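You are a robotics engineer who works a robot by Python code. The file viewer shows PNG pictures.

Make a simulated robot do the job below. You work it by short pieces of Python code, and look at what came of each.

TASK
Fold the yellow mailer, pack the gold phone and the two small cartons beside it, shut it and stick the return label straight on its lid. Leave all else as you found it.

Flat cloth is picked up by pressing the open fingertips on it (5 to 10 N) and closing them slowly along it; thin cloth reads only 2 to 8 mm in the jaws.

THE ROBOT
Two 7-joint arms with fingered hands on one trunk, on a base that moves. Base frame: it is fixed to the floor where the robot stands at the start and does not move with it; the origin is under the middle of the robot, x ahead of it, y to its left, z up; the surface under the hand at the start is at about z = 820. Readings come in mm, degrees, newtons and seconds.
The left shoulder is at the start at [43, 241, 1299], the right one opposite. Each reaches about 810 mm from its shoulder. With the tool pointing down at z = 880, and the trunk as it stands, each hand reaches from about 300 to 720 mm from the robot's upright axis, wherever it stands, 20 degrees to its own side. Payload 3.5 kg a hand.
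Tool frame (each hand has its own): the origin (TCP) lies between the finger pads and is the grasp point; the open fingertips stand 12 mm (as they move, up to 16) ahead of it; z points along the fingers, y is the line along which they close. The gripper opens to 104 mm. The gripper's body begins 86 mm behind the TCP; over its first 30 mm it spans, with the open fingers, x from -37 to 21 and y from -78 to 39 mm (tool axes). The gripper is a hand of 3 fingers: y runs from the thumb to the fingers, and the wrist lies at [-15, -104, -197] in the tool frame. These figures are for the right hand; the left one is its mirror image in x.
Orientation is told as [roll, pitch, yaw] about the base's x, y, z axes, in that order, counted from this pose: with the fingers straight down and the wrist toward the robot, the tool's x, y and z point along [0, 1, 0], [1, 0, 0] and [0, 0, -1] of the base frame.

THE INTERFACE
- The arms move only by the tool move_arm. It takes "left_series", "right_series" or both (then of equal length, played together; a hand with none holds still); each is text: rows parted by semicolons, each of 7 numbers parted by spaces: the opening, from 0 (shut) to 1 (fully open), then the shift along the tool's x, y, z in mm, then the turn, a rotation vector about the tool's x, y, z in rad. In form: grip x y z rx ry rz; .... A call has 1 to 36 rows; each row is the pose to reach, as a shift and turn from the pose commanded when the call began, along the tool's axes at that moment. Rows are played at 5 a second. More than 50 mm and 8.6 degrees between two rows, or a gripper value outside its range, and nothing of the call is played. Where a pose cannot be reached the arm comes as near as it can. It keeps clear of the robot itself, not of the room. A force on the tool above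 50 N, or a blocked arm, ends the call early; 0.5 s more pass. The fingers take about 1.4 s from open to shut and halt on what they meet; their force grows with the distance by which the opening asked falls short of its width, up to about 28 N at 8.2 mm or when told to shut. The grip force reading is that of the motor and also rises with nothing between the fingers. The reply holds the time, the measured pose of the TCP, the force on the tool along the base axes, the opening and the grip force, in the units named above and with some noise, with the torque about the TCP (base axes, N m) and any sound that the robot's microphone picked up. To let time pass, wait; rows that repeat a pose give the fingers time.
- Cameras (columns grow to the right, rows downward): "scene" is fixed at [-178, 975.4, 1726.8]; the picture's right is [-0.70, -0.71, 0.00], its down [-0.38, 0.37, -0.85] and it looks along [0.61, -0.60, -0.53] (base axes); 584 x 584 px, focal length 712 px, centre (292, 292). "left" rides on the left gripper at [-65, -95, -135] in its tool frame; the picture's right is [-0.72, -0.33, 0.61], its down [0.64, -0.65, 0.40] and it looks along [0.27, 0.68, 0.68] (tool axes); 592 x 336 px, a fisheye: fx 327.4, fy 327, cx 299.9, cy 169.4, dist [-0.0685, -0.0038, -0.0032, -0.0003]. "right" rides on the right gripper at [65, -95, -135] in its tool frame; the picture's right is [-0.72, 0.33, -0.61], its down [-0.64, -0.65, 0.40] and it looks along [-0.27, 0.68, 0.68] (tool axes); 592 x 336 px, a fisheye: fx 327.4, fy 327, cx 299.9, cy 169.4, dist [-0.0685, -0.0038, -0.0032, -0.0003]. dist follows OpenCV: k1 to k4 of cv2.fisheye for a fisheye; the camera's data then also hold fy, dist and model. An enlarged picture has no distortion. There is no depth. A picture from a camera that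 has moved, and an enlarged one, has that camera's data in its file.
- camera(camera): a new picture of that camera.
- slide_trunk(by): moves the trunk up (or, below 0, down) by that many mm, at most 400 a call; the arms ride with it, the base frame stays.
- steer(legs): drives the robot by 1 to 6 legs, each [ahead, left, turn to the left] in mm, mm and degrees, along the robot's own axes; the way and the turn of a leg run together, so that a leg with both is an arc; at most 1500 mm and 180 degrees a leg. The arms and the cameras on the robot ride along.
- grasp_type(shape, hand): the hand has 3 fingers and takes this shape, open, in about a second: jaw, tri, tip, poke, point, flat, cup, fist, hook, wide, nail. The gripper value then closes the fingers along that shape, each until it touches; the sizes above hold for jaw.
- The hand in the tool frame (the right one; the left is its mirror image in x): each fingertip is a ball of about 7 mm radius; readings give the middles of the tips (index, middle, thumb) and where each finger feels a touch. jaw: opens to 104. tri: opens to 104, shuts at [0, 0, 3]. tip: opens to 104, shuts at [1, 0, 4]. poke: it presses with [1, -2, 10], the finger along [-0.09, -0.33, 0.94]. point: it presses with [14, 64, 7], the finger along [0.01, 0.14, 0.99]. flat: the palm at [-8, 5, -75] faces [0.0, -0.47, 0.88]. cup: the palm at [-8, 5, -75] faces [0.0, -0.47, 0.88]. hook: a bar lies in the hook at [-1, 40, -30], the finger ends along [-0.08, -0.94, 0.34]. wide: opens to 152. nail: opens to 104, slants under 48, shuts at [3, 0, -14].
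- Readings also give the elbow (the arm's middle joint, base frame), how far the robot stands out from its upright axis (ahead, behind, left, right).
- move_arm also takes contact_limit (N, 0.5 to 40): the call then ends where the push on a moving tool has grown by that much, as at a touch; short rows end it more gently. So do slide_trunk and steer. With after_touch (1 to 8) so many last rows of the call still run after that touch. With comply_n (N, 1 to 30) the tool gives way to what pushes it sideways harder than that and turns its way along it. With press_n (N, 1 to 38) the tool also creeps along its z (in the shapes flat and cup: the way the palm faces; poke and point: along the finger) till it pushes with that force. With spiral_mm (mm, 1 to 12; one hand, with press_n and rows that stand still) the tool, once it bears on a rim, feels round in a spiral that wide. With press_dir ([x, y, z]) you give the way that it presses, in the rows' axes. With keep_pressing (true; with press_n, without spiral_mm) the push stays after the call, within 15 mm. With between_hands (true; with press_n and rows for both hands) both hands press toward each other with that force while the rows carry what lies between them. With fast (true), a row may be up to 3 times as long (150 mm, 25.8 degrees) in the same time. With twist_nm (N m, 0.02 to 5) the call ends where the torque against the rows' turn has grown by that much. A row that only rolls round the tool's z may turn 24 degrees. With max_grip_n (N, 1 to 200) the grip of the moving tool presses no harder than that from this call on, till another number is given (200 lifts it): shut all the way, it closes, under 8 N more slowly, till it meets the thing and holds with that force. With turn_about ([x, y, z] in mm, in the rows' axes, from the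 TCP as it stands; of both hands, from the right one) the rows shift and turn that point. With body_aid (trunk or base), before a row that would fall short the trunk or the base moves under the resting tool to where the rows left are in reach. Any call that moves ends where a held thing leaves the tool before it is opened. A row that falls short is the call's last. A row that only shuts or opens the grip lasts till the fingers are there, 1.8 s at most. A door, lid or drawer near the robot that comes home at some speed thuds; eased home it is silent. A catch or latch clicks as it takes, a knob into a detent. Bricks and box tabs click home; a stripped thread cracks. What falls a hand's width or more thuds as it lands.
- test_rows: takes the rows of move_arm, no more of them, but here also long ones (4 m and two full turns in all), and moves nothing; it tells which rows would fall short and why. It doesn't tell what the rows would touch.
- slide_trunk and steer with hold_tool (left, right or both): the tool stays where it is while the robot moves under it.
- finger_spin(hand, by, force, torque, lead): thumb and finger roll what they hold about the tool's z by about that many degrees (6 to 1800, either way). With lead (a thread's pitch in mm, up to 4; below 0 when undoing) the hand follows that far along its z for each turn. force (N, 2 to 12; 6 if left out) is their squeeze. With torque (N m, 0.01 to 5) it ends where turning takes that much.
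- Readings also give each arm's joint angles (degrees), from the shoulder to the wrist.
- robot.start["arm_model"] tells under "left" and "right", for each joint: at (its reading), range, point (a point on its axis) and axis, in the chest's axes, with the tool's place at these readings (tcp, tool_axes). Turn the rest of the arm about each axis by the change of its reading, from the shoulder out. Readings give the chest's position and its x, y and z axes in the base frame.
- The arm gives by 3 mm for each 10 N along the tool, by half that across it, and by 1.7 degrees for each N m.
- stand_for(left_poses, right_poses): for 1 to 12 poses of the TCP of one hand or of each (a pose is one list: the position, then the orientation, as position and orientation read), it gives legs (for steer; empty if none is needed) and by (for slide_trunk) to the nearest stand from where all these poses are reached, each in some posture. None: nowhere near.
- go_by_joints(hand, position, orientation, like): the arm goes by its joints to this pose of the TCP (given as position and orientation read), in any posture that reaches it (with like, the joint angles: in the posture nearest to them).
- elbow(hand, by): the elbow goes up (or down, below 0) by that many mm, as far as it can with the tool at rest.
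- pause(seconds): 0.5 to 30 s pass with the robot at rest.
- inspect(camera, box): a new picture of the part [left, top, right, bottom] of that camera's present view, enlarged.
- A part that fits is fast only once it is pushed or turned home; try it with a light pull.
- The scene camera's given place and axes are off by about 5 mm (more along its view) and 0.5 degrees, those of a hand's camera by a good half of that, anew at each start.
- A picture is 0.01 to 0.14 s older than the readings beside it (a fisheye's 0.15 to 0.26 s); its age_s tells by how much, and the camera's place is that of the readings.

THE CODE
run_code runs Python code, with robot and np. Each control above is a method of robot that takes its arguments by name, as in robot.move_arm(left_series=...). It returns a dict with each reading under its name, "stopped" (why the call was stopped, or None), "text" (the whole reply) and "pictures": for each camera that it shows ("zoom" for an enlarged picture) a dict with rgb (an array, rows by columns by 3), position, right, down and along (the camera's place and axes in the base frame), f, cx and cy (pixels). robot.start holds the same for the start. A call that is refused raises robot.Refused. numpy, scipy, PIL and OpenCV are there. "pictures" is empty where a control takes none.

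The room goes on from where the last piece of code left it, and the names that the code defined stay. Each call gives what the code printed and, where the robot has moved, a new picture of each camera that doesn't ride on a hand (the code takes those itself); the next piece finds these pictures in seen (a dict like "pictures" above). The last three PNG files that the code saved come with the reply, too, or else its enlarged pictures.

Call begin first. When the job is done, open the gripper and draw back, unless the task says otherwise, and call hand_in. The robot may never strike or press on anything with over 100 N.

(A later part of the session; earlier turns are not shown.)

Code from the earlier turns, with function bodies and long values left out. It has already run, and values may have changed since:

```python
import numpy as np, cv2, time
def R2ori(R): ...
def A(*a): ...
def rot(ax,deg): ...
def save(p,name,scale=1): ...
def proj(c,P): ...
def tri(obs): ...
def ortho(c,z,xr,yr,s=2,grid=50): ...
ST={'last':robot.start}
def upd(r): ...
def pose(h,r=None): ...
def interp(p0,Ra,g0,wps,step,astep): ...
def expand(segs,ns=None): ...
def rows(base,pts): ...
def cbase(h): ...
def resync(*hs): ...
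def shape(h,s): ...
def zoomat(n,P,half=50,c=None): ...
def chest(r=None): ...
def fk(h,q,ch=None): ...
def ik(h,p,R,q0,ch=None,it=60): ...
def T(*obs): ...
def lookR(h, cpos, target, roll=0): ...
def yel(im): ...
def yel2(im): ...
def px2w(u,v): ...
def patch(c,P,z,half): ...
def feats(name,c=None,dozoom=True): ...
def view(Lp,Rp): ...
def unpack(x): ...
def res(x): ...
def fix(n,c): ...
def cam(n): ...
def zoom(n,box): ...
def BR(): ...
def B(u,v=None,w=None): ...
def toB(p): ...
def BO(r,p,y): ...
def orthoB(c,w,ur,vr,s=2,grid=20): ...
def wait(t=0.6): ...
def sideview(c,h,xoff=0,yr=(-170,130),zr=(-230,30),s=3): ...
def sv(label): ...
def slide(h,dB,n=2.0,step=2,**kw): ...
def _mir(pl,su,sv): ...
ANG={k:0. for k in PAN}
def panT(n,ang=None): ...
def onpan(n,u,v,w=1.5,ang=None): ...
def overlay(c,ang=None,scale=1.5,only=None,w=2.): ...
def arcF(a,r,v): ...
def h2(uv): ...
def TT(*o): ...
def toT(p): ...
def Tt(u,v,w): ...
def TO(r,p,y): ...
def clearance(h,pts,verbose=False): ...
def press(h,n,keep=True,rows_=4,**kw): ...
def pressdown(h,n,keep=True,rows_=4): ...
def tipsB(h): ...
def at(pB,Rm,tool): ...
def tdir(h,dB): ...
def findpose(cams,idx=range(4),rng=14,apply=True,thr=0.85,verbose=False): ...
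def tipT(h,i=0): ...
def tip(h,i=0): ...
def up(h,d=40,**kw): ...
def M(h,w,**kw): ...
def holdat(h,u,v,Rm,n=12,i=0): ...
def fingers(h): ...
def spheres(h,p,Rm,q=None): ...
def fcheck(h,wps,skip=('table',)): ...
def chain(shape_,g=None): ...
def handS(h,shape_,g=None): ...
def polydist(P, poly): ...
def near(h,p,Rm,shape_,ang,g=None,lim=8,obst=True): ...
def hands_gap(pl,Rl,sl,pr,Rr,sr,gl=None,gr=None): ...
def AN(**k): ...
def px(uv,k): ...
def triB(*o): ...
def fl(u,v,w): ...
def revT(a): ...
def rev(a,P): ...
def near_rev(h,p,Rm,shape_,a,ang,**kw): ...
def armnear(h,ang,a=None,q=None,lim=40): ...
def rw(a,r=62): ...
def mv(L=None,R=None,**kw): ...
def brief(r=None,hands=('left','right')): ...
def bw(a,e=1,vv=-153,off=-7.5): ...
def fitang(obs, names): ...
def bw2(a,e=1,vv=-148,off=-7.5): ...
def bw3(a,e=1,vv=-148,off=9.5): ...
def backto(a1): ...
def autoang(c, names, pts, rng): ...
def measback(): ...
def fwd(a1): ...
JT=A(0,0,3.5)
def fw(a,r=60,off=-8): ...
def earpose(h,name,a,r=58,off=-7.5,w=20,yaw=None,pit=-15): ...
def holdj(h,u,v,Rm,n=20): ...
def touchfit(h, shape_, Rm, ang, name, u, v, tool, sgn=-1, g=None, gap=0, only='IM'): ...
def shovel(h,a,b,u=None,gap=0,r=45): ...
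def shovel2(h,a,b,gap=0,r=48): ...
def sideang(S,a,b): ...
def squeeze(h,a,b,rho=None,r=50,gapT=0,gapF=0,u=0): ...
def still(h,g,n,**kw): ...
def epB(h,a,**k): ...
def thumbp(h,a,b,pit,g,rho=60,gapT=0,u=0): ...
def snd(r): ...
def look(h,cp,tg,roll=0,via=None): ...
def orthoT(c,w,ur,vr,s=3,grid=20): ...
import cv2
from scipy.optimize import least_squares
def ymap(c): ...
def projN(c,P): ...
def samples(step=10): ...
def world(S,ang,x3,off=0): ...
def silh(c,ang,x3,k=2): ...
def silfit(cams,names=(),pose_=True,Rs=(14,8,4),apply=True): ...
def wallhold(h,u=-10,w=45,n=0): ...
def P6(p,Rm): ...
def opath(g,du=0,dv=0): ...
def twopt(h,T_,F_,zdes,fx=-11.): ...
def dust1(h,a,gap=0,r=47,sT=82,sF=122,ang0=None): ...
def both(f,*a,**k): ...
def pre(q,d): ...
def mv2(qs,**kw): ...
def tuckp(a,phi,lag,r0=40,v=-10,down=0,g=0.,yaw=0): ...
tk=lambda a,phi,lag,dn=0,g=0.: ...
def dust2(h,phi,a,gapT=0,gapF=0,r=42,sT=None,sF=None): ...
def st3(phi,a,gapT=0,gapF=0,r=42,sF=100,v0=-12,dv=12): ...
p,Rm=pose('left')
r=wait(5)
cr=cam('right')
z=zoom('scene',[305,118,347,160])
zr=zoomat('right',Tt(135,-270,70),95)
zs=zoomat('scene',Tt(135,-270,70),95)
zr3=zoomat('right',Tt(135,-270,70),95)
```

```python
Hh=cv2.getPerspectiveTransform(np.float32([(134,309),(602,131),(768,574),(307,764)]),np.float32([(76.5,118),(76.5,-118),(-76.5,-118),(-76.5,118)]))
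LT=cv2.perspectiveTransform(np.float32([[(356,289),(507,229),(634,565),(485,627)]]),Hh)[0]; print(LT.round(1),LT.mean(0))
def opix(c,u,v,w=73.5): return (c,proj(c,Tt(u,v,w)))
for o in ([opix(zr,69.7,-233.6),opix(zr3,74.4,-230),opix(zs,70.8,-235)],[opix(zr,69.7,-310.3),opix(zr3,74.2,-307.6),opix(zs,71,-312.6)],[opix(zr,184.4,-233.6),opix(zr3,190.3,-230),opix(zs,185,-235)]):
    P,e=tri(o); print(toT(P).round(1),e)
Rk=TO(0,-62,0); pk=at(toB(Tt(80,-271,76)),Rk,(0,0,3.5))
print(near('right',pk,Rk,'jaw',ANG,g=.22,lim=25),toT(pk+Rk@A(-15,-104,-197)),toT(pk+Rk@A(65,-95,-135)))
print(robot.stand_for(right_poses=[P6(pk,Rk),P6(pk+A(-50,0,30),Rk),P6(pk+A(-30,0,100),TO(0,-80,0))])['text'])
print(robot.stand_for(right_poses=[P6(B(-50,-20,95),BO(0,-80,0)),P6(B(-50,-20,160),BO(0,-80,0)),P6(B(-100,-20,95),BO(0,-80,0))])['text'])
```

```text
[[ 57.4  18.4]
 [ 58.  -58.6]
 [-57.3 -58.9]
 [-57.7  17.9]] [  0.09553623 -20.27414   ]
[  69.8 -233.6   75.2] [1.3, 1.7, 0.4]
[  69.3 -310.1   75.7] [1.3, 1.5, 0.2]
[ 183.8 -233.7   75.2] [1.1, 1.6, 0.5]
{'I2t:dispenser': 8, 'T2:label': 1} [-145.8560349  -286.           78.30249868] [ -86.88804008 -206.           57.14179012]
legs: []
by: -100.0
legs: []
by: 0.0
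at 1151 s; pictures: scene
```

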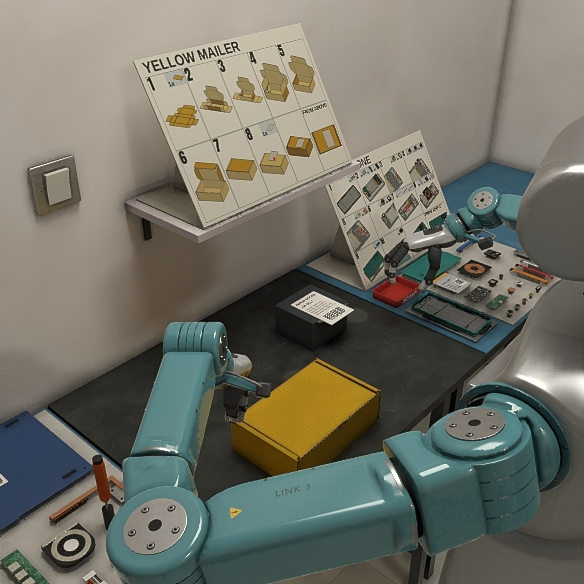

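```python
mv(L=[(B(-20,200,290),BO(0,0,-60),0.0)],R=[(Tt(-10,-330,230),TO(0,-35,10),.25)],step=18)
r=upd(robot.slide_trunk(by=-80)); resync(); brief(r)
Rk=TO(0,-65,0); pk=at(toB(Tt(82,-269.8,75.3)),Rk,(0,0,3.5)); fw=TO(0,0,0)[:,1]
mv(R=[(pk-fw*45+A(0,0,40),Rk,.25),(pk-fw*45,Rk,.25),(pk,Rk,.25)],test=True)
```

```text
L pB [-19.8, 200.0, 292.0] oB [0.3, 0.4, -60.0] F [-0.5, -1.2, 0.3] op 0.3 gf 27.9 q [89, 55, -65, 110, 95, -72, -4] touch None
R pB [43.9, -318.3, 230.5] oB [-0.1, -34.7, 9.0] F [0.2, 0.7, -0.1] op 26.4 gf 0.0 q [45, 80, -50, 121, 16, -30, 68] touch None
L pB [-20.2, 200.0, 211.8] oB [0.4, -0.1, -59.8] F [-0.3, 0.2, -0.7] op 0.3 gf 28.2 q [76, 51, -42, 117, 88, -85, 0] touch None
R pB [44.2, -317.8, 150.3] oB [-0.1, -34.6, 9.0] F [0.3, 1.2, 0.4] op 25.5 gf 0.0 q [23, 82, -24, 126, 16, -31, 67] touch None
  [chk] right {} reach 423 ikerr 0.3 [ 15.  16.  -6.  98. -81.  -8.  97.]
every row is in reach
right fingertips at the last pose, as now bent (base frame): [[653.0, 22.0, 914.0], [655.0, 5.0, 915.0], [636.0, 15.0, 877.0]]
at 1155 s; pictures: scene
```

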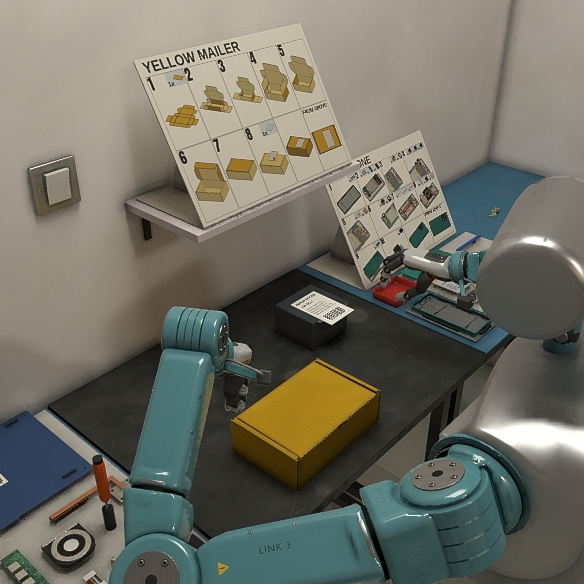

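```python
r=mv(R=[(pk-fw*45+A(0,0,40),Rk,.25)],step=12,astep=5)
r=mv(R=[(pk-fw*45,Rk,.25)],step=5,contact_limit=3)
wait(); print(toT(A(*ST['last']['right_elbow'])),[tipT('right',i).round(1) for i in range(3)])
cr=cam('right'); save(cr,'r.png',1.5); save(zoomat('scene',Tt(-40,-280,60),190),'z.png')
z=zoomat('right',Tt(70,-262,75),45); im=z['rgb'].copy()
for P in (Tt(69.5,-233.6,75.3),Tt(69.5,-310,75.3),Tt(69.5,-271.8,75.3)):
    x,y=proj(z,P); cv2.circle(im,(int(x),int(y)),4,(255,0,255),1)
save(im,'z2.png')
```

```text
R pB [90.6, -261.0, 118.1] oB [-0.1, -64.8, -1.4] F [0.3, -0.5, -0.7] op 25.8 gf 0.0 q [9, 28, -11, 114, -56, -21, 79] touch None
R pB [91.6, -260.7, 77.0] oB [-0.0, -64.8, -1.4] F [0.0, -0.3, -0.2] op 25.8 gf 0.0 q [6, 15, -2, 108, -71, -6, 85] touch None
[-465.81724266 -309.99972007   36.6       ] [array([  48.2, -264.8,   93. ]), array([  48. , -282. ,   94.4]), array([  29.9, -270.4,   56.9])]
at 1159 s; pictures: scene, r.png, z.png, z2.png
```

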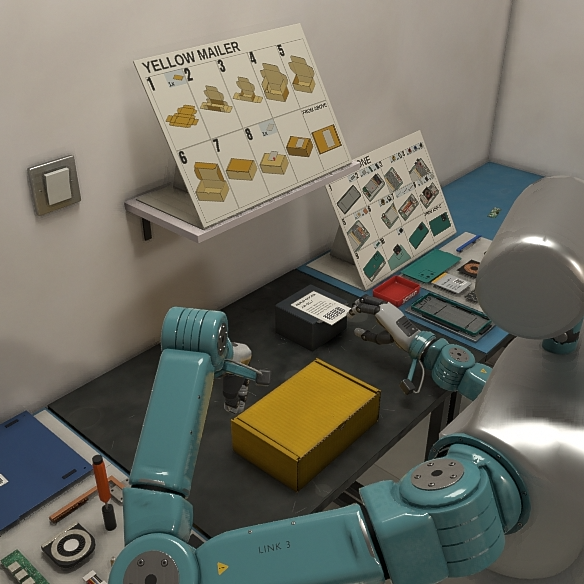

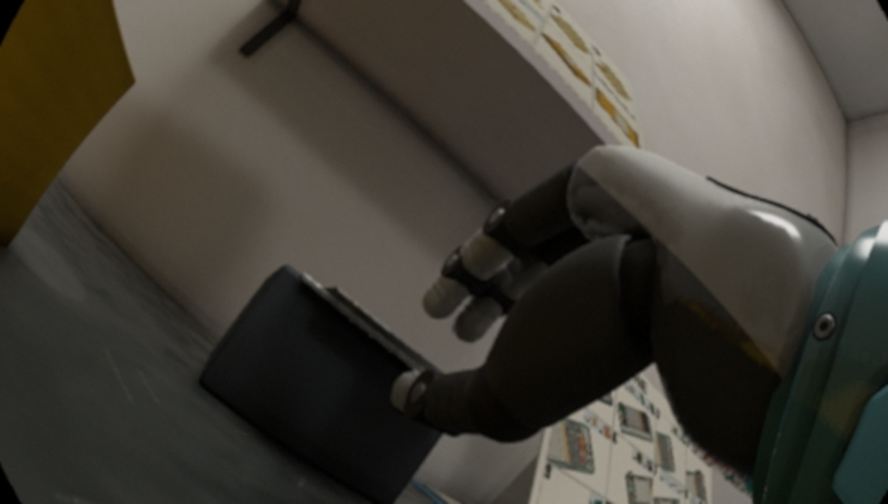

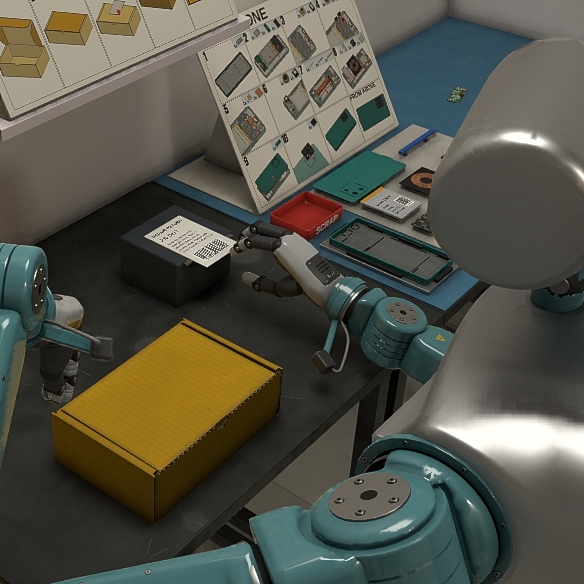

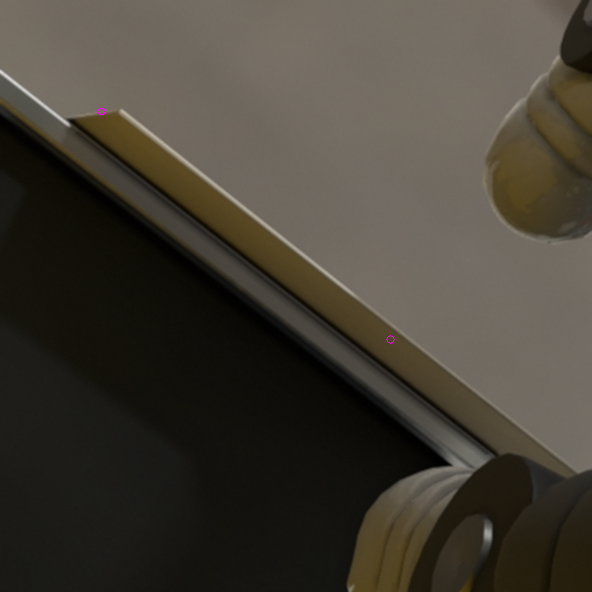

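```python
pk=at(toB(Tt(82,-270.3,76.0)),Rk,(0,0,3.5))
r=mv(R=[(pk,Rk,.25)],step=5,contact_limit=2.5); assert not r['stopped']
wait(); print([tipT('right',i).round(1) for i in range(3)]); save(zoomat('right',Tt(75,-268,75),35),'z1.png')
r=still('right',0.0,8,max_grip_n=10); r=wait(); brief(r,('right',)); print([tipT('right',i).round(1) for i in range(3)],snd(r))
save(zoomat('right',Tt(75,-268,75),45),'z2.png'); save(zoomat('scene',Tt(110,-270,70),100),'z3.png')
```

```text
R pB [135.7, -263.0, 78.9] oB [-0.0, -64.8, -1.4] F [-0.2, -0.6, 0.1] op 25.8 gf 0.0 q [15, 13, -2, 99, -72, -4, 84] touch None
[array([  92. , -266.1,   94.6]), array([  91.8, -283.3,   96. ]), array([  73.7, -271.7,   58.5])]
R pB [135.2, -262.6, 79.2] oB [0.1, -65.2, -1.3] F [0.15, -0.01, 0.37] op 0.7 gf 10.1 q [14, 11, -1, 98, -72, -3, 84] touch [[5.8, 1.3, 6.3], [-11.3, 0.6, 4.7], [-0.1, -3.9, -4.3]]
R pB [135.2, -262.7, 79.3] oB [0.1, -65.2, -1.3] F [0.4, 0.01, 0.74] op 0.7 gf 9.7 q [14, 11, -1, 98, -72, -3, 84] touch [[5.7, 0.8, 5.3], [-12.9, 1.7, 6.6], [0.6, -2.6, -3.9]]
[array([  85.1, -265.9,   82.2]), array([  85.4, -281.9,   83.2]), array([  78.5, -271.8,   71.6])] []
at 1166 s; pictures: scene, z1.png, z2.png, z3.png
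```

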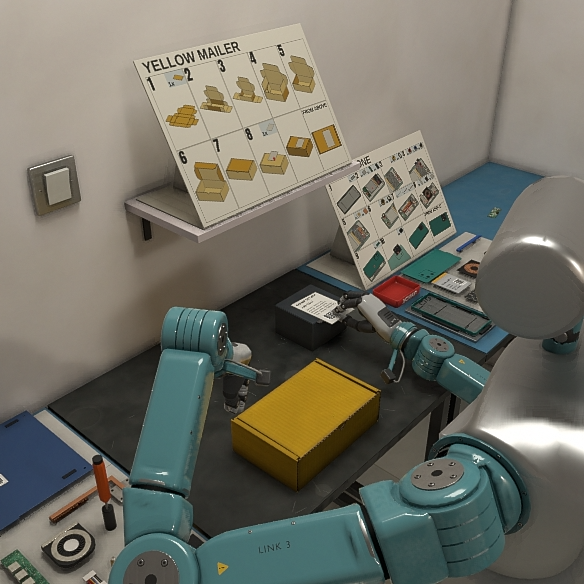

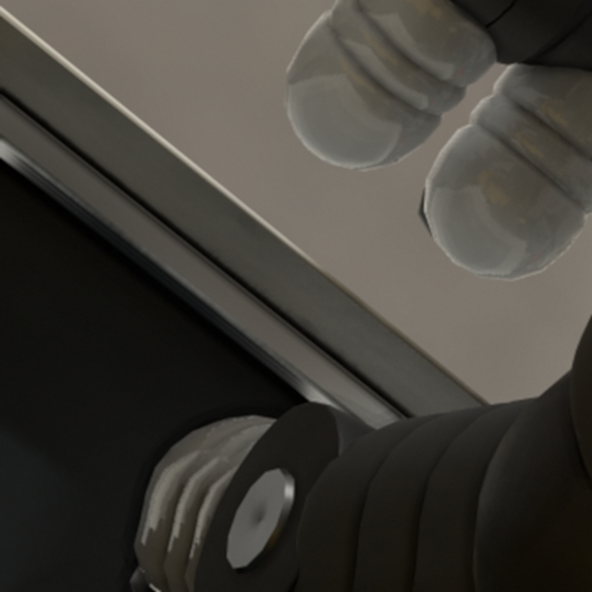

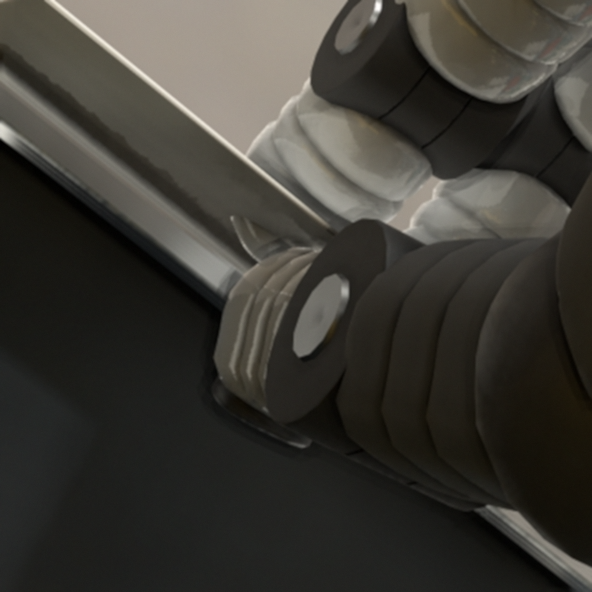

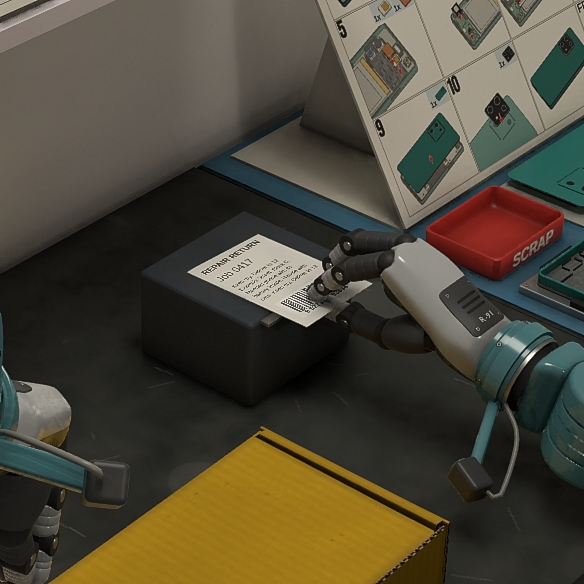

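```python
p,Rm=pose('right')
for d in (5,10,16):
    r=mv(R=[(p+A(0,0,d),Rm)],step=2); print(snd(r))
r=wait(); brief(r,('right',))
save(cam('right'),'r.png',1.5); save(zoomat('right',Tt(85,-268,88),60),'z2.png'); save(zoomat('scene',Tt(110,-270,80),100),'z3.png')
```

```text
R pB [135.3, -262.2, 83.3] oB [-0.0, -65.1, -1.3] F [1.2, -1.2, 0.3] op 0.8 gf 9.6 q [15, 14, -3, 99, -70, -5, 84] touch [[5.8, 0.7, 5.5], [-11.0, 1.3, 4.9], [0.1, -2.2, -1.8]]
["right joints allow a turn about the tool's z of: [40.0, -290.0]"]
R pB [135.3, -262.2, 87.6] oB [0.3, -65.1, -1.4] F [0.0, -0.4, 0.1] op 0.8 gf 10.1 q [15, 17, -6, 100, -68, -8, 83] touch [[6.4, 0.6, 4.7], [-12.1, 1.0, 4.2], [-0.8, -0.9, 0.0]]
["right joints allow a turn about the tool's z of: [40.0, -290.0]"]
R pB [134.3, -262.4, 94.1] oB [-0.1, -65.0, -1.4] F [0.7, -0.2, -0.8] op 0.6 gf 9.9 q [15, 19, -8, 101, -65, -11, 82] touch [[5.9, -0.1, 4.7], [-11.5, 0.6, 5.2], [0.4, -0.7, 1.4]]
["right joints allow a turn about the tool's z of: [50.0, -290.0]"]
R pB [134.3, -262.2, 94.1] oB [0.0, -65.0, -1.4] F [0.32, 0.08, 0.22] op 0.6 gf 10.1 q [15, 19, -8, 101, -65, -11, 82] touch [[5.9, -0.4, 4.9], [-11.6, 1.2, 4.8], [0.2, -0.7, 0.7]]
at 1169 s; pictures: scene, r.png, z2.png, z3.png
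```

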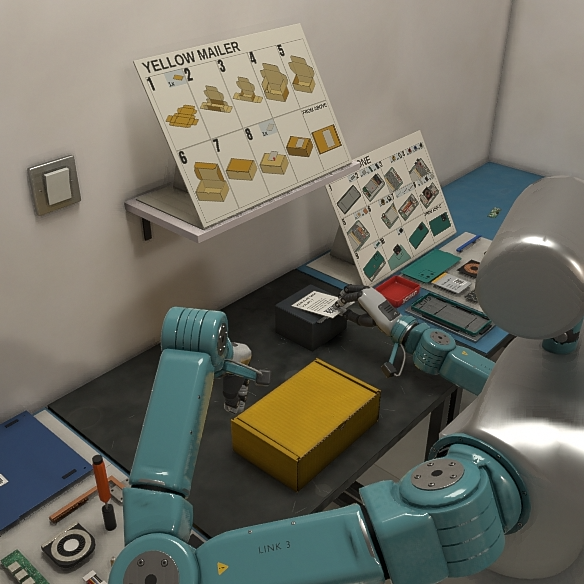

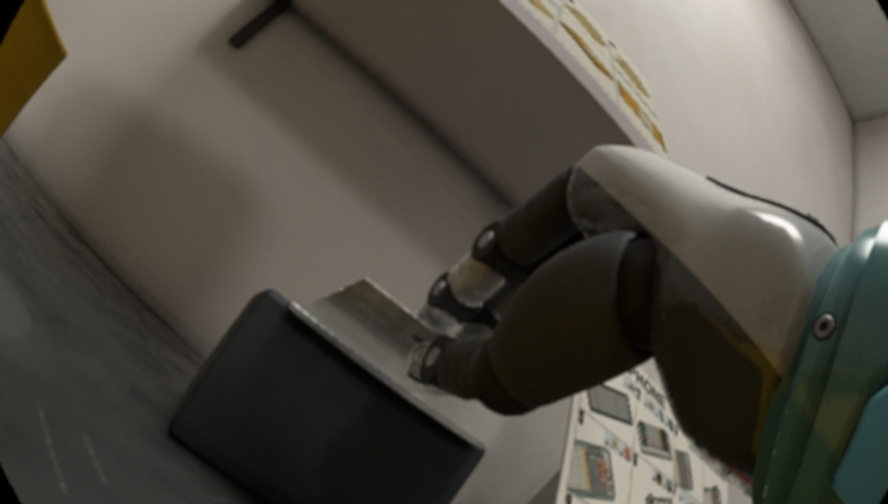

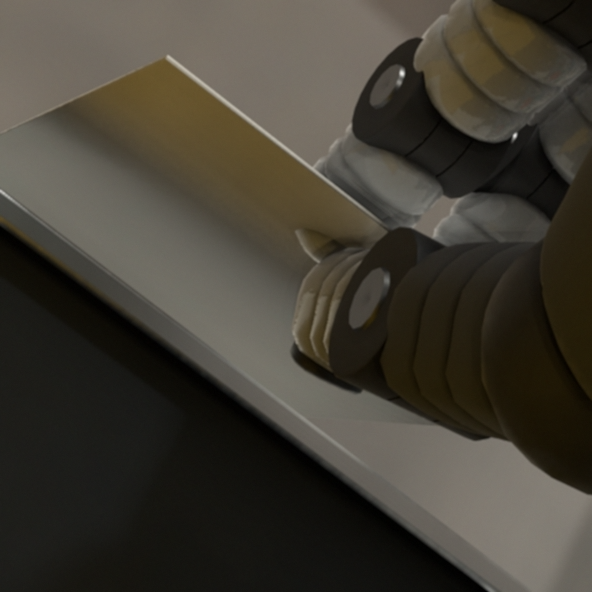

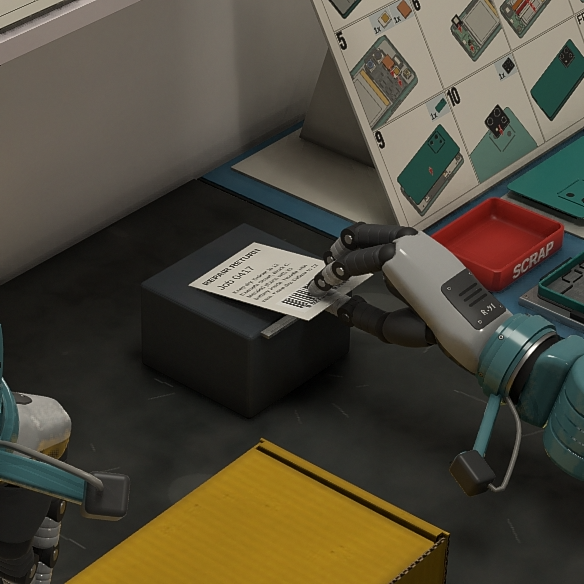

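```python
for d,f in ((26,1),(36,2),(46,3),(58,0),(72,-4)):
    r=mv(R=[(p+A(0,0,d)+fw*f,Rm)],step=3); print([s for s in snd(r) if 'joints allow' not in s])
    if r['stopped']: break
r=wait(1); brief(r,('right',))
cr=cam('right'); save(cr,'r.png',1.5); zs=zoomat('scene',Tt(110,-270,110),110); save(zs,'z3.png'); zr=zoomat('right',Tt(115,-268,130),85); save(zr,'z2.png')
```

```text
R pB [137.9, -261.3, 104.0] oB [0.2, -65.1, -1.4] F [-0.9, -0.5, 0.7] op 0.7 gf 10.1 q [16, 22, -10, 103, -60, -14, 81] touch [[5.8, -0.2, 3.7], [-12.2, 1.0, 4.4], [-0.3, -1.3, 1.1]]
[]
R pB [136.2, -260.5, 112.2] oB [0.1, -65.1, -1.4] F [-0.2, 0.0, 0.8] op 0.7 gf 9.8 q [18, 25, -12, 104, -56, -17, 79] touch [[6.3, 0.1, 4.0], [-12.1, 0.6, 3.6], [0.0, -1.1, 2.5]]
[]
R pB [138.6, -261.5, 123.0] oB [0.1, -64.9, -1.4] F [-0.8, 0.3, 0.1] op 1.9 gf 9.5 q [19, 27, -14, 105, -53, -19, 78] touch [[6.8, -1.7, 2.7], [-11.2, 1.5, 2.2], [0.7, -0.1, 1.7]]
[]
R pB [134.8, -261.7, 135.5] oB [0.2, -64.9, -1.4] F [0.3, -0.3, 0.3] op 0.8 gf 10.1 q [19, 30, -15, 108, -49, -22, 76] touch [[6.2, -0.5, 3.3], [-11.7, 0.8, 3.3], [0.8, -0.3, 2.1]]
[]
R pB [130.5, -261.7, 149.2] oB [-0.1, -64.9, -1.3] F [-0.1, -0.2, -0.1] op 0.1 gf 9.9 q [20, 33, -17, 110, -46, -26, 75] touch [[6.7, -0.1, 3.5], [-11.0, 1.1, 2.9], [1.3, 0.3, 3.4]]
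[]
R pB [130.5, -261.8, 149.3] oB [-0.1, -64.9, -1.3] F [-0.13, 0.17, 0.13] op 0.2 gf 9.5 q [20, 33, -17, 110, -46, -26, 75] touch [[7.2, -0.1, 2.7], [-11.4, 0.8, 3.5], [1.0, 0.4, 2.7]]
at 1176 s; pictures: scene, r.png, z3.png, z2.png
```

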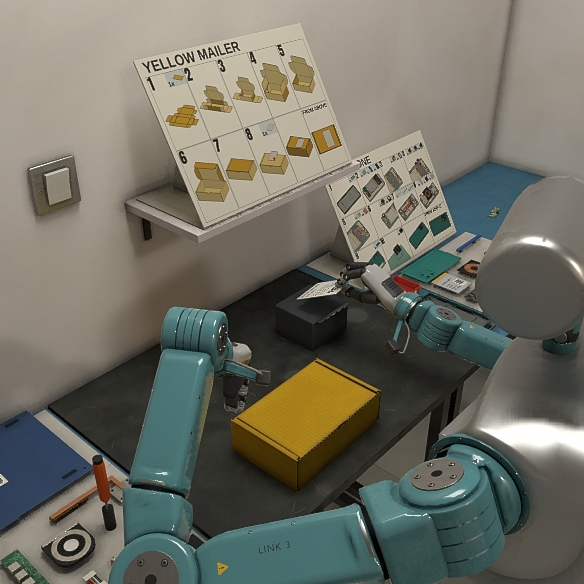

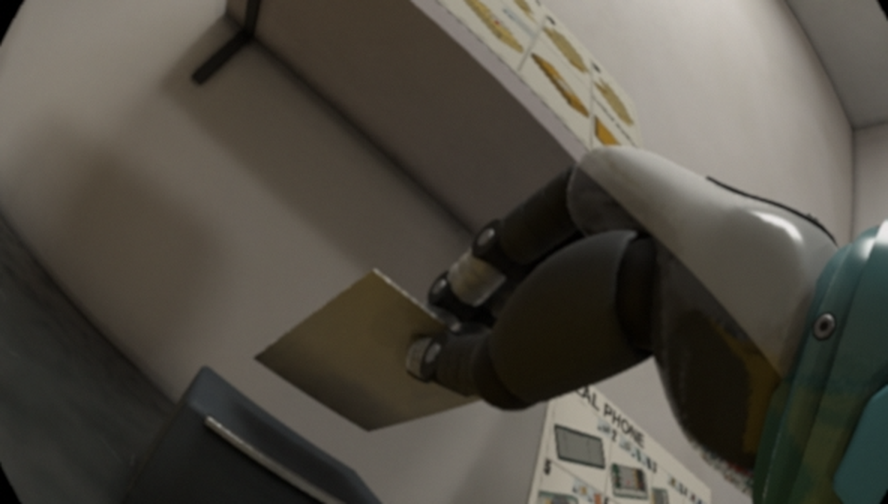

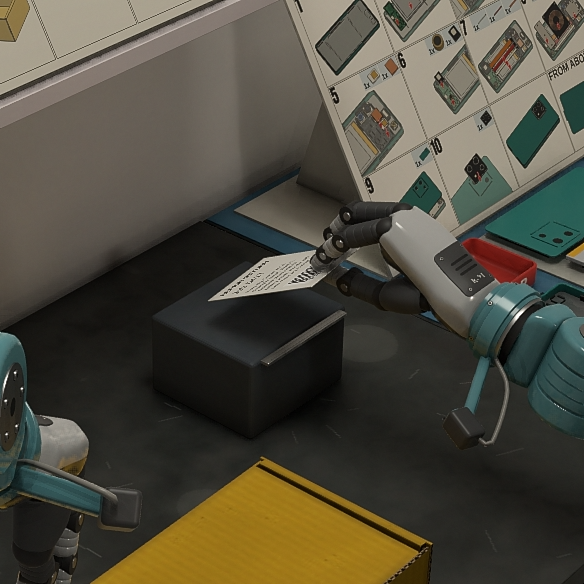

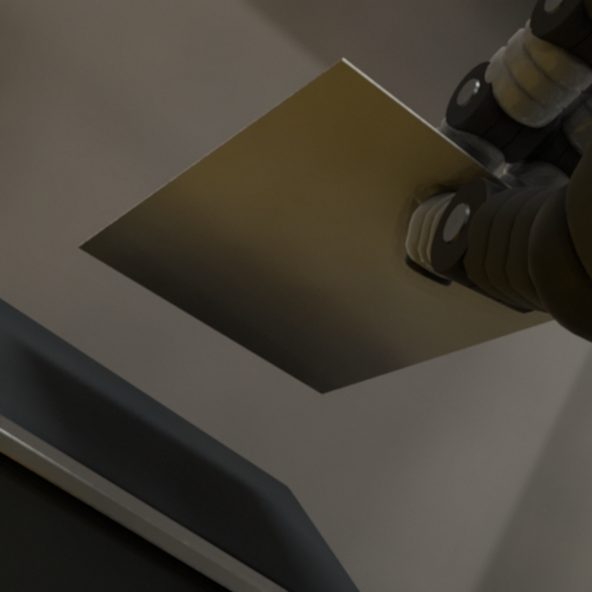

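```python
from scipy.spatial.transform import Rotation as Ro
LC=dict(FL=A(-57.3,38.3,0),FR=A(-57.3,-38.3,0),BL=A(57.3,38.3,0),BR=A(57.3,-38.3,0))
def labfit(obs,c0,R0_):
    def f(x):
        Rm=Ro.from_rotvec(x[3:]).as_matrix()@R0_
        return np.concatenate([(proj(c,c0+x[:3]+Rm@LC[k])-np.array(uv))*np.linalg.norm(c0-c['position'])/c['f']*w for c,k,uv,w in obs])
    s=least_squares(f,np.zeros(6),x_scale=[1,1,1,.01,.01,.01]); Rm=Ro.from_rotvec(s.x[3:]).as_matrix()@R0_
    print('res mm',s.fun.round(1)); return c0+s.x[:3],Rm
p,Rm=pose('right'); Rl0=np.c_[Rm[:,2],Rm[:,0],Rm[:,1]]
c_,Rl=labfit([(zr,'FL',(344,58),1),(zr,'BL',(79,247),1),(zr,'BR',(324,393),1),(zs,'BL',(208,301),.5),(zs,'BR',(240,256),.5),(zs,'FL',(313,287),.5)],p+Rm[:,2]*50,Rl0)
LH=dict(c=Rm.T@(c_-p),R=Rm.T@Rl); print(LH['c'].round(1),np.degrees(Ro.from_matrix(Rl0.T@Rl).as_rotvec()).round(1),{k:(Rm.T@(c_+Rl@v-p)).round(1) for k,v in LC.items()})
def labpose(tilt,lift,du=0,dv=0,yaw=0):
    # far edge at its final place, 'lift' above the lid, near end raised by 'tilt'
    Rl=BR()@rot([0,0,1],yaw)@rot([0,1,0],tilt); far=B(57.3+du,-20.3+dv,LIDW+lift); c=far-Rl@A(57.3,0,0)
    Rm=Rl@LH['R'].T; return c-Rm@LH['c'],Rm
LIDW=74.
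for t in (10,12,14,16,18):
    p,Rm=labpose(t,0); print(t,toB(p).round(0),R2ori(Rm).round(0),near('right',p,Rm,'jaw',ANG,g=0,lim=10),toT(p+Rm@A(-15,-104,-197)).round(0),toT(p+Rm@A(65,-95,-135)).round(0))
print(ST['last']['robot x, y, heading'],ST['last']['chest position'])
```

```text
res mm [ 0.3  1.4 -1.2 -0.1 -1.8 -2.2 -1.5 -0.3  7.3 -0.4 -1.8 -1.9]
[ 0.8  1.2 50.6] [-6.5  3.7  3.6] {'FL': array([35.4,  0.8, -9. ]), 'FR': array([-40.6,   9.3,  -3.9]), 'BL': array([ 42.2,  -7. , 105.1]), 'BR': array([-33.8,   1.5, 110.2])}
10 [-49. -18.  88.] [ 42. -81. -42.] {'T1:front-': -3, 'T1:front+': -2, 'T2:front+': 6, 'T1:lid+': 3, 'T1:lid-': -7, 'T2:lid-': -4, 'T2t:lid-': -1, 'T1:tuck-': 2, 'T1:tuck+': -5, 'T2:tuck+': 1} [-318.  -25.    6.] [-250.   51.   16.]
12 [-49. -18.  92.] [ 34. -80. -34.] {'T1:front-': -2, 'T1:front+': 1, 'T2:front+': 8, 'T1:lid-': -2, 'T2:lid-': 0, 'T2t:lid-': 3, 'T1:tuck-': 3, 'T1:tuck+': -1, 'T2:tuck+': 4} [-320.  -25.   17.] [-252.   51.   25.]
14 [-48. -18.  96.] [ 28. -78. -28.] {'T1:front-': 2, 'T1:front+': 5, 'T1:lid-': 2, 'T2:lid-': 4, 'T2t:lid-': 7, 'T1:tuck-': 5, 'T1:tuck+': 4, 'T2:tuck+': 8} [-322.  -25.   28.] [-254.   51.   34.]
16 [-47. -18. 100.] [ 24. -76. -24.] {'T1:front-': 6, 'T1:front+': 9, 'T1:lid-': 7, 'T2:lid-': 9, 'T1:tuck-': 9, 'T1:tuck+': 8} [-323.  -25.   40.] [-255.   51.   42.]
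18 [-46. -18. 103.] [ 20. -75. -20.] {} [-324.  -25.   51.] [-256.   51.   51.]
[-10.7, 254.5, 3.2] [55.9, 258.9, 1150.8]
at 1176 s; pictures: none, as the robot has not moved
```

```python
c_,Rl=labfit([(zr,'FL',(344,58),1),(zr,'BL',(79,247),1),(zr,'BR',(324,393),1),(zs,'BL',(208,301),.5),(zs,'BR',(240,256),.5)],c_,Rl)
p,Rm=pose('right'); LH=dict(c=Rm.T@(c_-p),R=Rm.T@Rl); print(LH['c'].round(1),np.degrees(Ro.from_matrix(Rl0.T@Rl).as_rotvec()).round(1),proj(zs,c_+Rl@LC['FL']),proj(zs,c_+Rl@LC['FR']))
RL=BO(0,-15,-70); pLp=at((50,-20,83),RL,JT)
pr,Rr=labpose(17,0)
print(hands_gap(pLp,RL,'jaw',pr,Rr,'jaw',gl=0,gr=0))
print(robot.stand_for(right_poses=[P6(pr,Rr),P6(pr+A(0,0,60),Rr),P6(pr+A(-45,0,5),Rr)],left_poses=[P6(pLp,RL),P6(pLp+A(0,0,60),RL)])['text'])
mv(R=[(p+A(-40,0,45),Rm)],step=8)
p,Rm=pose('right')
mv(R=[(B(-10,-150,180),BO(0,-70,0)),(pr+A(0,0,60),Rr),(pr,Rr),(pr+A(-45,0,5),Rr)],test=True)
```

```text
res mm [ 0.6  0.2 -0.5  1.2 -2.4 -1.7 -3.1 -1.3  5.7 -1.3]
[-0.8  5.  56.8] [-6.5  6.1  3.4] [301.02808681 274.60642791] [354.76556862 227.86567623]
(75, 'T1', 'I2t')
legs: []
by: 0.0
R pB [90.2, -257.9, 192.3] oB [0.1, -65.0, -1.5] F [0.1, -0.8, 0.0] op 0.2 gf 9.9 q [18, 41, -17, 124, -36, -36, 70] touch [[4.6, 0.4, 3.6], [-10.3, 0.2, 3.2], [0.2, 0.6, 3.5]]
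  [chk] right {} reach 390 ikerr 0.2 [  -4.    8.  -56.  112. -123.  -61.  102.]
every row is in reach
right fingertips at the last pose, as now bent (base frame): [[393.0, 251.0, 926.0], [393.0, 235.0, 924.0], [391.0, 248.0, 914.0]]
at 1178 s; pictures: scene
```

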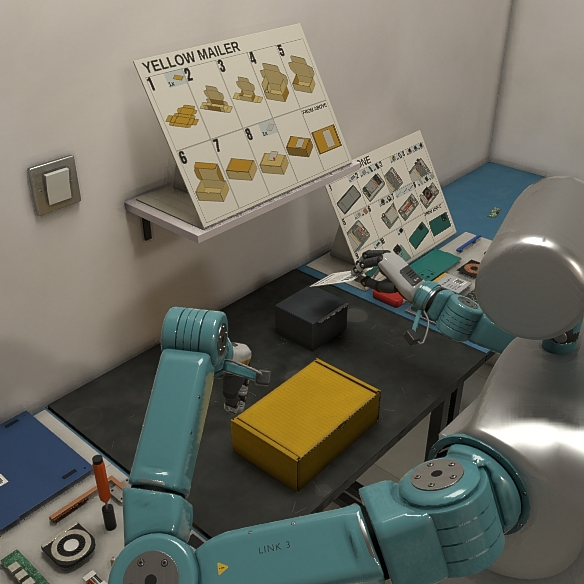

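```python
r=upd(robot.steer(legs=[[-70,20,0]])); resync(); brief(r); print(r['robot x, y, heading'])
pr,Rr=labpose(17,35)
mv(R=[(B(-20,-150,185),BO(0,-70,0)),(pr+A(0,0,25),Rr),(pr,Rr)],step=12,astep=4)
mv(L=[(B(10,130,175),BO(0,0,-75),0)],step=16)
wait(1); cl=cam('left'); save(cl,'l.png',1.5); zl=zoomat('left',B(0,-20,100),125); save(zl,'zl.png',1.5); zs=zoomat('scene',B(0,-20,100),130); save(zs,'zs.png',1.5); zr=zoomat('right',B(0,-20,125),85)
```

```text
L pB [-88.5, 223.0, 210.5] oB [0.3, 0.0, -59.8] F [0.0, 0.5, -0.2] op 0.3 gf 27.7 q [76, 51, -42, 117, 88, -85, 0] touch None
R pB [19.6, -236.2, 193.1] oB [0.2, -65.1, -1.5] F [-0.1, 0.8, -0.6] op 0.2 gf 9.6 q [18, 41, -17, 124, -36, -36, 70] touch [[4.7, -0.6, 3.2], [-11.0, 0.2, 3.3], [0.1, -0.5, 2.3]]
[-79.4, 272.2, 3.1]
R pB [-52.3, -14.3, 131.5] oB [26.4, -77.4, -30.9] F [-0.5, -0.1, 0.6] op 0.2 gf 10.3 q [15, 9, -51, 108, -102, -57, 96] touch [[5.0, 0.3, 3.4], [-10.7, -0.2, 3.3], [-0.3, 0.0, 2.1]]
L pB [8.8, 128.4, 174.7] oB [-0.3, 0.0, -75.2] F [-0.2, -0.3, -0.5] op 0.3 gf 27.9 q [82, 26, -51, 82, 85, -84, -26] touch None
at 1188 s; pictures: scene, l.png, zl.png, zs.png
```

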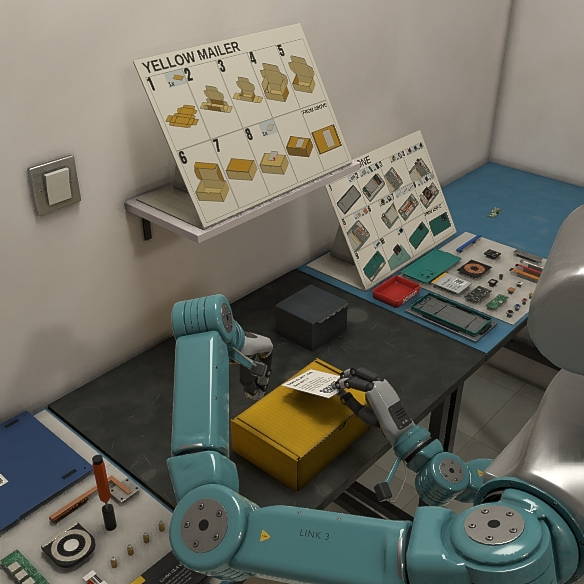

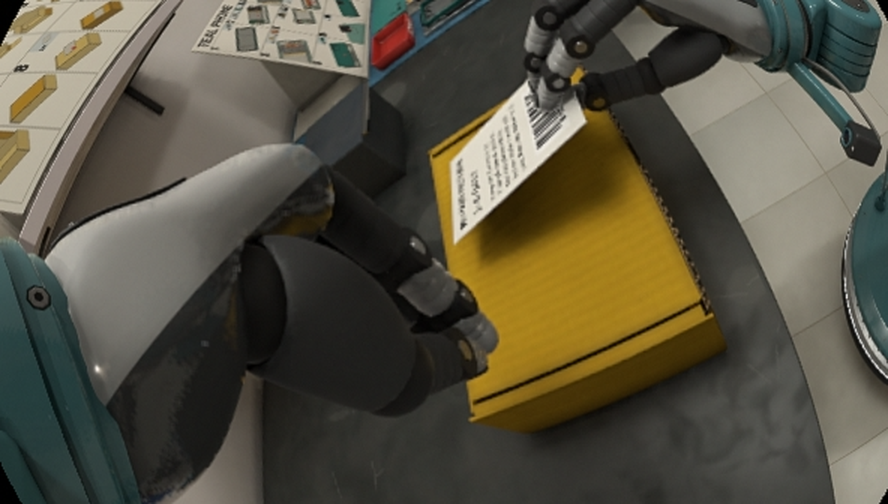

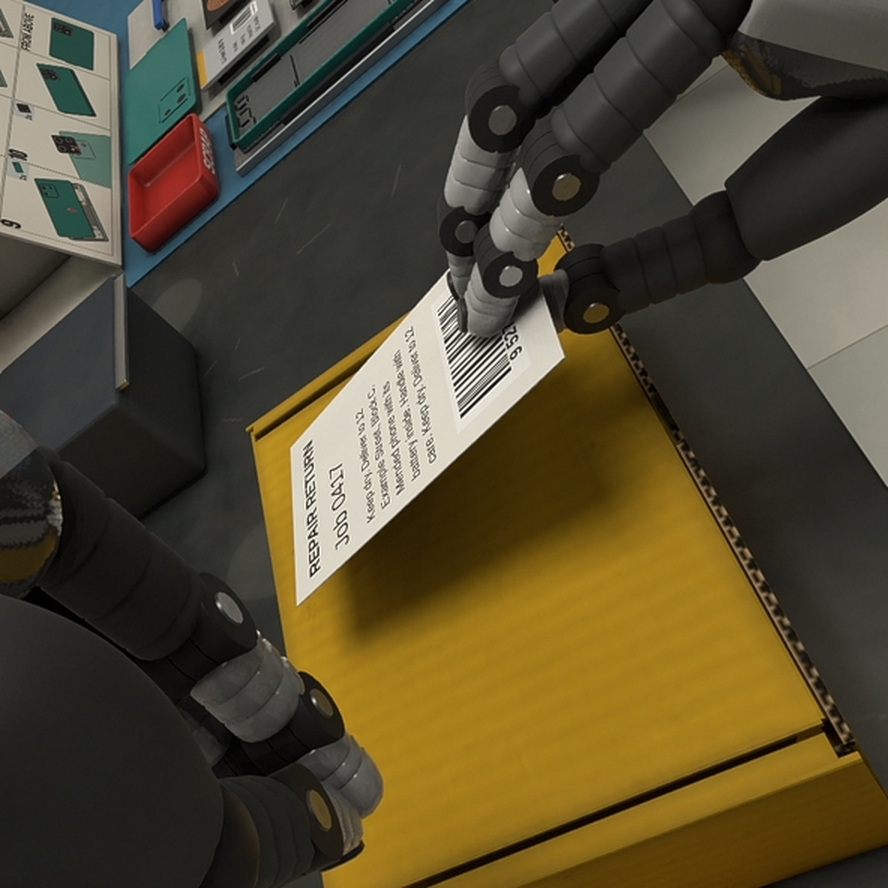

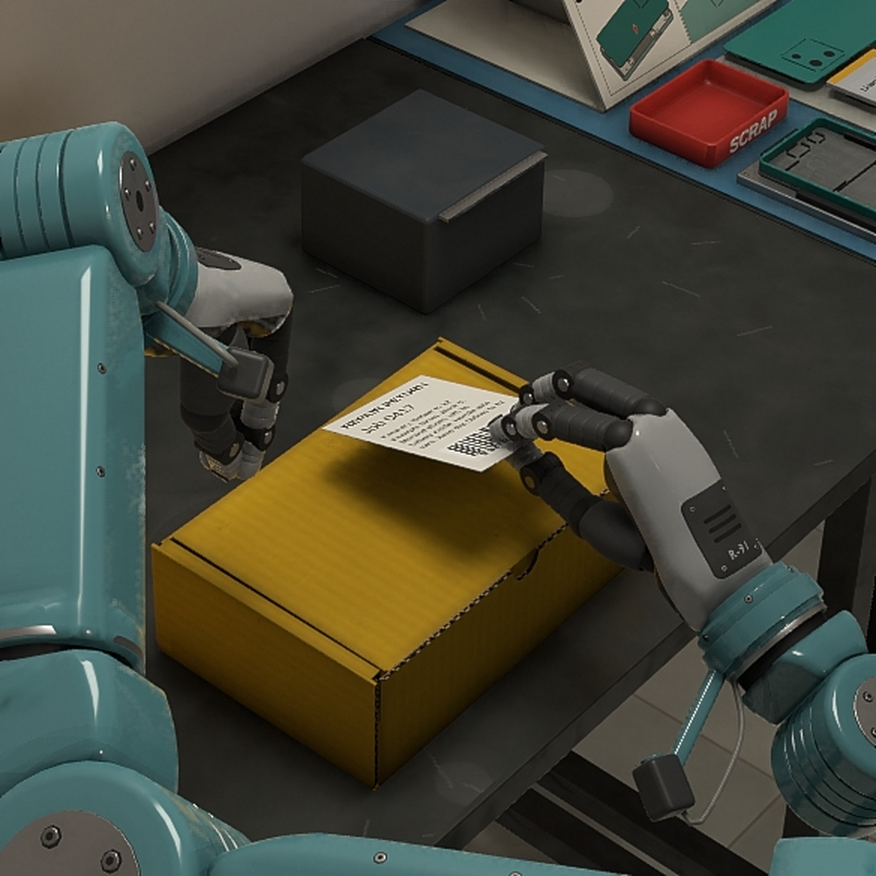

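```python
k=1.5
for n,a,b in [('BL',(297,605),(322,427)),('BR',(291,449),(420,376)),('FL',(565,357),(481,471)),('box BR',(246,428),(440,337)),('box FL',(862,755),(378,680))]:
    print(n,triB((zl,a,k),(zs,b,k)))
p,Rm=pose('right')
print({n:toB(p+Rm@(LH['c']+LH['R']@v)).round(1) for n,v in LC.items()})
save(np.hstack([orthoB(c,74,(-90,90),(-130,130),3,20) for c in (cl,zs)]),'o.png'); save(zr,'zr.png',1.5)
```

```text
BL (array([ 42.8,  26.1, 112. ]), [1.3, 1.3])
BR (array([ 44.2, -57.3,  95.7]), [1.3, 1.3])
FL (array([-60.7,  24.2, 138.3]), [1.3, 1.3])
box BR (array([  81.1, -121.2,   67.8]), [1.4, 1.4])
box FL (array([-74.4, 119.1,  78.1]), [1.5, 1.5])
{'FL': array([-50.6,  18.8, 142.3]), 'FR': array([-50.9, -57.8, 142.2]), 'BL': array([ 58.9,  18.4, 108.5]), 'BR': array([ 58.6, -58.2, 108.4])}
at 1188 s; pictures: o.png, zr.png
```

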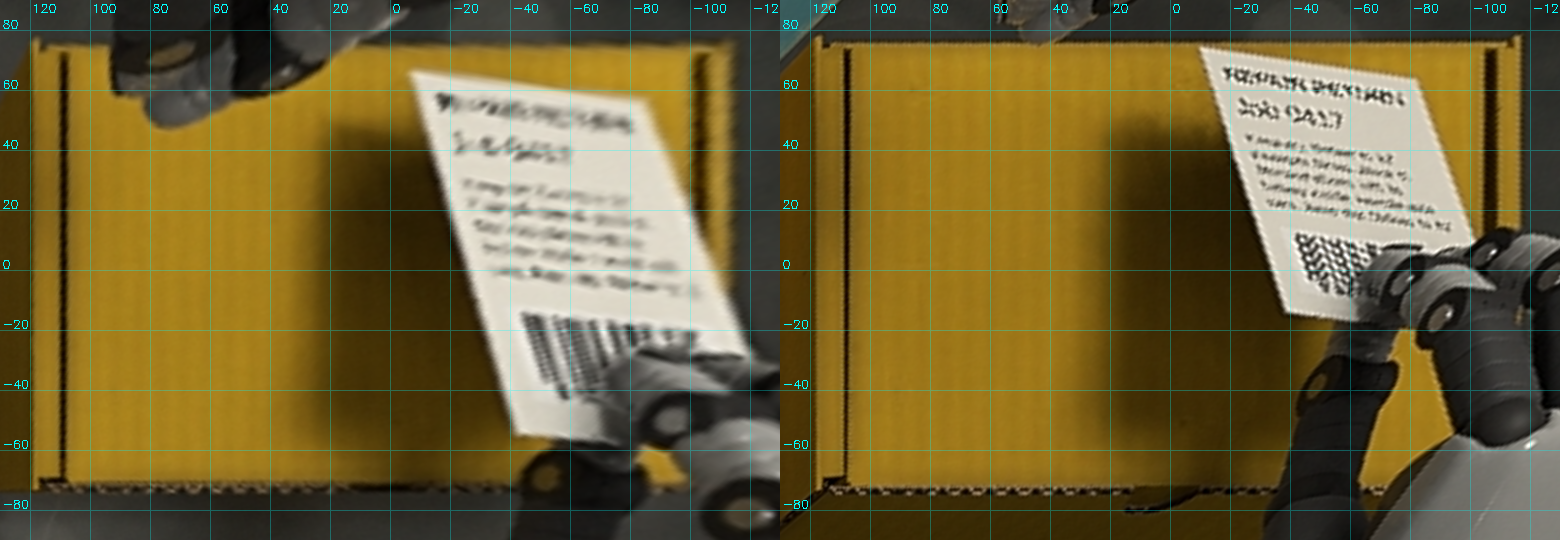

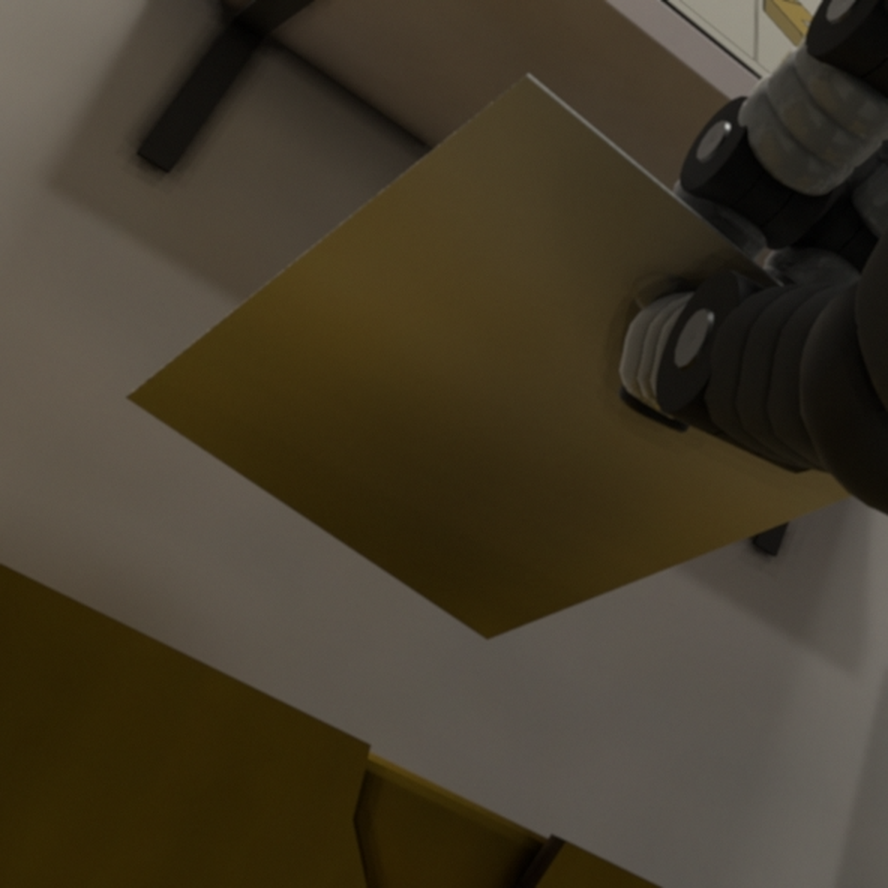

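```python
p,Rm=pose('right')
obs=[(zl,'BL',px((297,605),k),1),(zl,'BR',px((291,449),k),1),(zl,'FL',px((565,357),k),1),(zs,'BL',px((322,427),k),.7),(zs,'BR',px((420,376),k),.7),(zs,'FL',px((481,471),k),.7),(zr,'FL',px((529,73),k),1),(zr,'BL',px((127,397),k),1),(zr,'BR',px((488,639),k),1)]
c_,Rl=labfit(obs,p+Rm@LH['c'],Rm@LH['R'])
print({n:toB(c_+Rl@v).round(1) for n,v in LC.items()})
for n,i in (('BL',(0,3,7)),('BR',(1,4,8)),('FL',(2,5,6))):
    P,e=tri([(obs[j][0],obs[j][2]) for j in i]); print(n,toB(P).round(1),e)
LH=dict(c=Rm.T@(c_-p),R=Rm.T@Rl); Rl0=np.c_[Rm[:,2],Rm[:,0],Rm[:,1]]
print(LH['c'].round(1),np.degrees(Ro.from_matrix(Rl0.T@Rl).as_rotvec()).round(1),{n:(Rm.T@(c_+Rl@v-p)).round(1) for n,v in LC.items()})
```

```text
res mm [-1.  -1.7 -0.9 -2.1 -0.8 -2.7  0.4  0.9  1.   0.4  0.8  0.7 -2.6  0.5
 -2.1 -0.5 -1.9  0.5]
{'FL': array([-61.2,  22.4, 137.6]), 'FR': array([-66.4, -53.7, 130.5]), 'BL': array([ 48.3,  18. , 104. ]), 'BR': array([ 43. , -58.1,  96.8])}
BL [ 48.9  17.4 103.7] [2.3, 1.1, 1.8]
BR [ 43.4 -57.8  96.7] [2.3, 1.2, 2.5]
FL [-60.9  22.6 137.9] [2.1, 1.0, 2.0]
[-1.  -5.6 45.4] [-0.4  5.9  1.1] {'FL': array([ 36.3,   0. , -12.3]), 'FR': array([-40.3,   0.5, -10.8]), 'BL': array([ 38.3, -11.8, 101.7]), 'BR': array([-38.3, -11.3, 103.1])}
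at 1188 s; pictures: none, as the robot has not moved
```

```python
for t in (14,16,18):
    p,Rm=labpose(t,0,du=1); print(t,toB(p).round(0),near('right',p,Rm,'jaw',ANG,g=0,lim=8))
pr,Rr=labpose(17,10,du=1)
mv(R=[(pr,Rr)],step=5,astep=2)
wait(1); cl=cam('left'); zl=zoomat('left',B(0,-20,85),110); zs=zoomat('scene',B(0,-20,85),120); zr=zoomat('right',B(0,-20,100),85)
def mark(c,pts,k=1.5):
    im=cv2.resize(c['rgb'],None,fx=k,fy=k,interpolation=cv2.INTER_CUBIC)
    for P in pts:
        x,y=(proj(c,P)+.5)*k-.5; cv2.drawMarker(im,(int(round(x)),int(round(y))),(255,0,255),cv2.MARKER_CROSS,9,1)
    return im
p,Rm=pose('right'); pts=[p+Rm@(LH['c']+LH['R']@v) for v in LC.values()]; print([toB(q).round(1) for q in pts])
save(mark(zl,pts),'zl.png'); save(mark(zs,pts),'zs.png'); save(mark(zr,pts),'zr.png')
```

```text
14 [-41. -18. 100.] {'T1:front-': 5, 'T1:front+': 3, 'T1:lid-': 3, 'T2:lid-': 8, 'T1:tuck-': 4}
16 [-40. -18. 103.] {'T1:front+': 8, 'T1:lid-': 7}
18 [-39. -18. 107.] {}
R pB [-38.5, -18.6, 114.4] oB [1.2, -79.1, -2.3] F [-0.5, 0.1, -0.3] op 0.2 gf 10.2 q [17, 14, -51, 106, -101, -53, 99] touch [[4.8, 0.2, 3.0], [-10.6, 0.9, 2.8], [0.4, -0.1, 3.6]]
[array([-49.9,  18.1, 117.1]), array([-49.8, -58.5, 117. ]), array([59.8, 18.2, 83.9]), array([ 59.9, -58.4,  83.8])]
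at 1190 s; pictures: scene, zl.png, zs.png, zr.png
```

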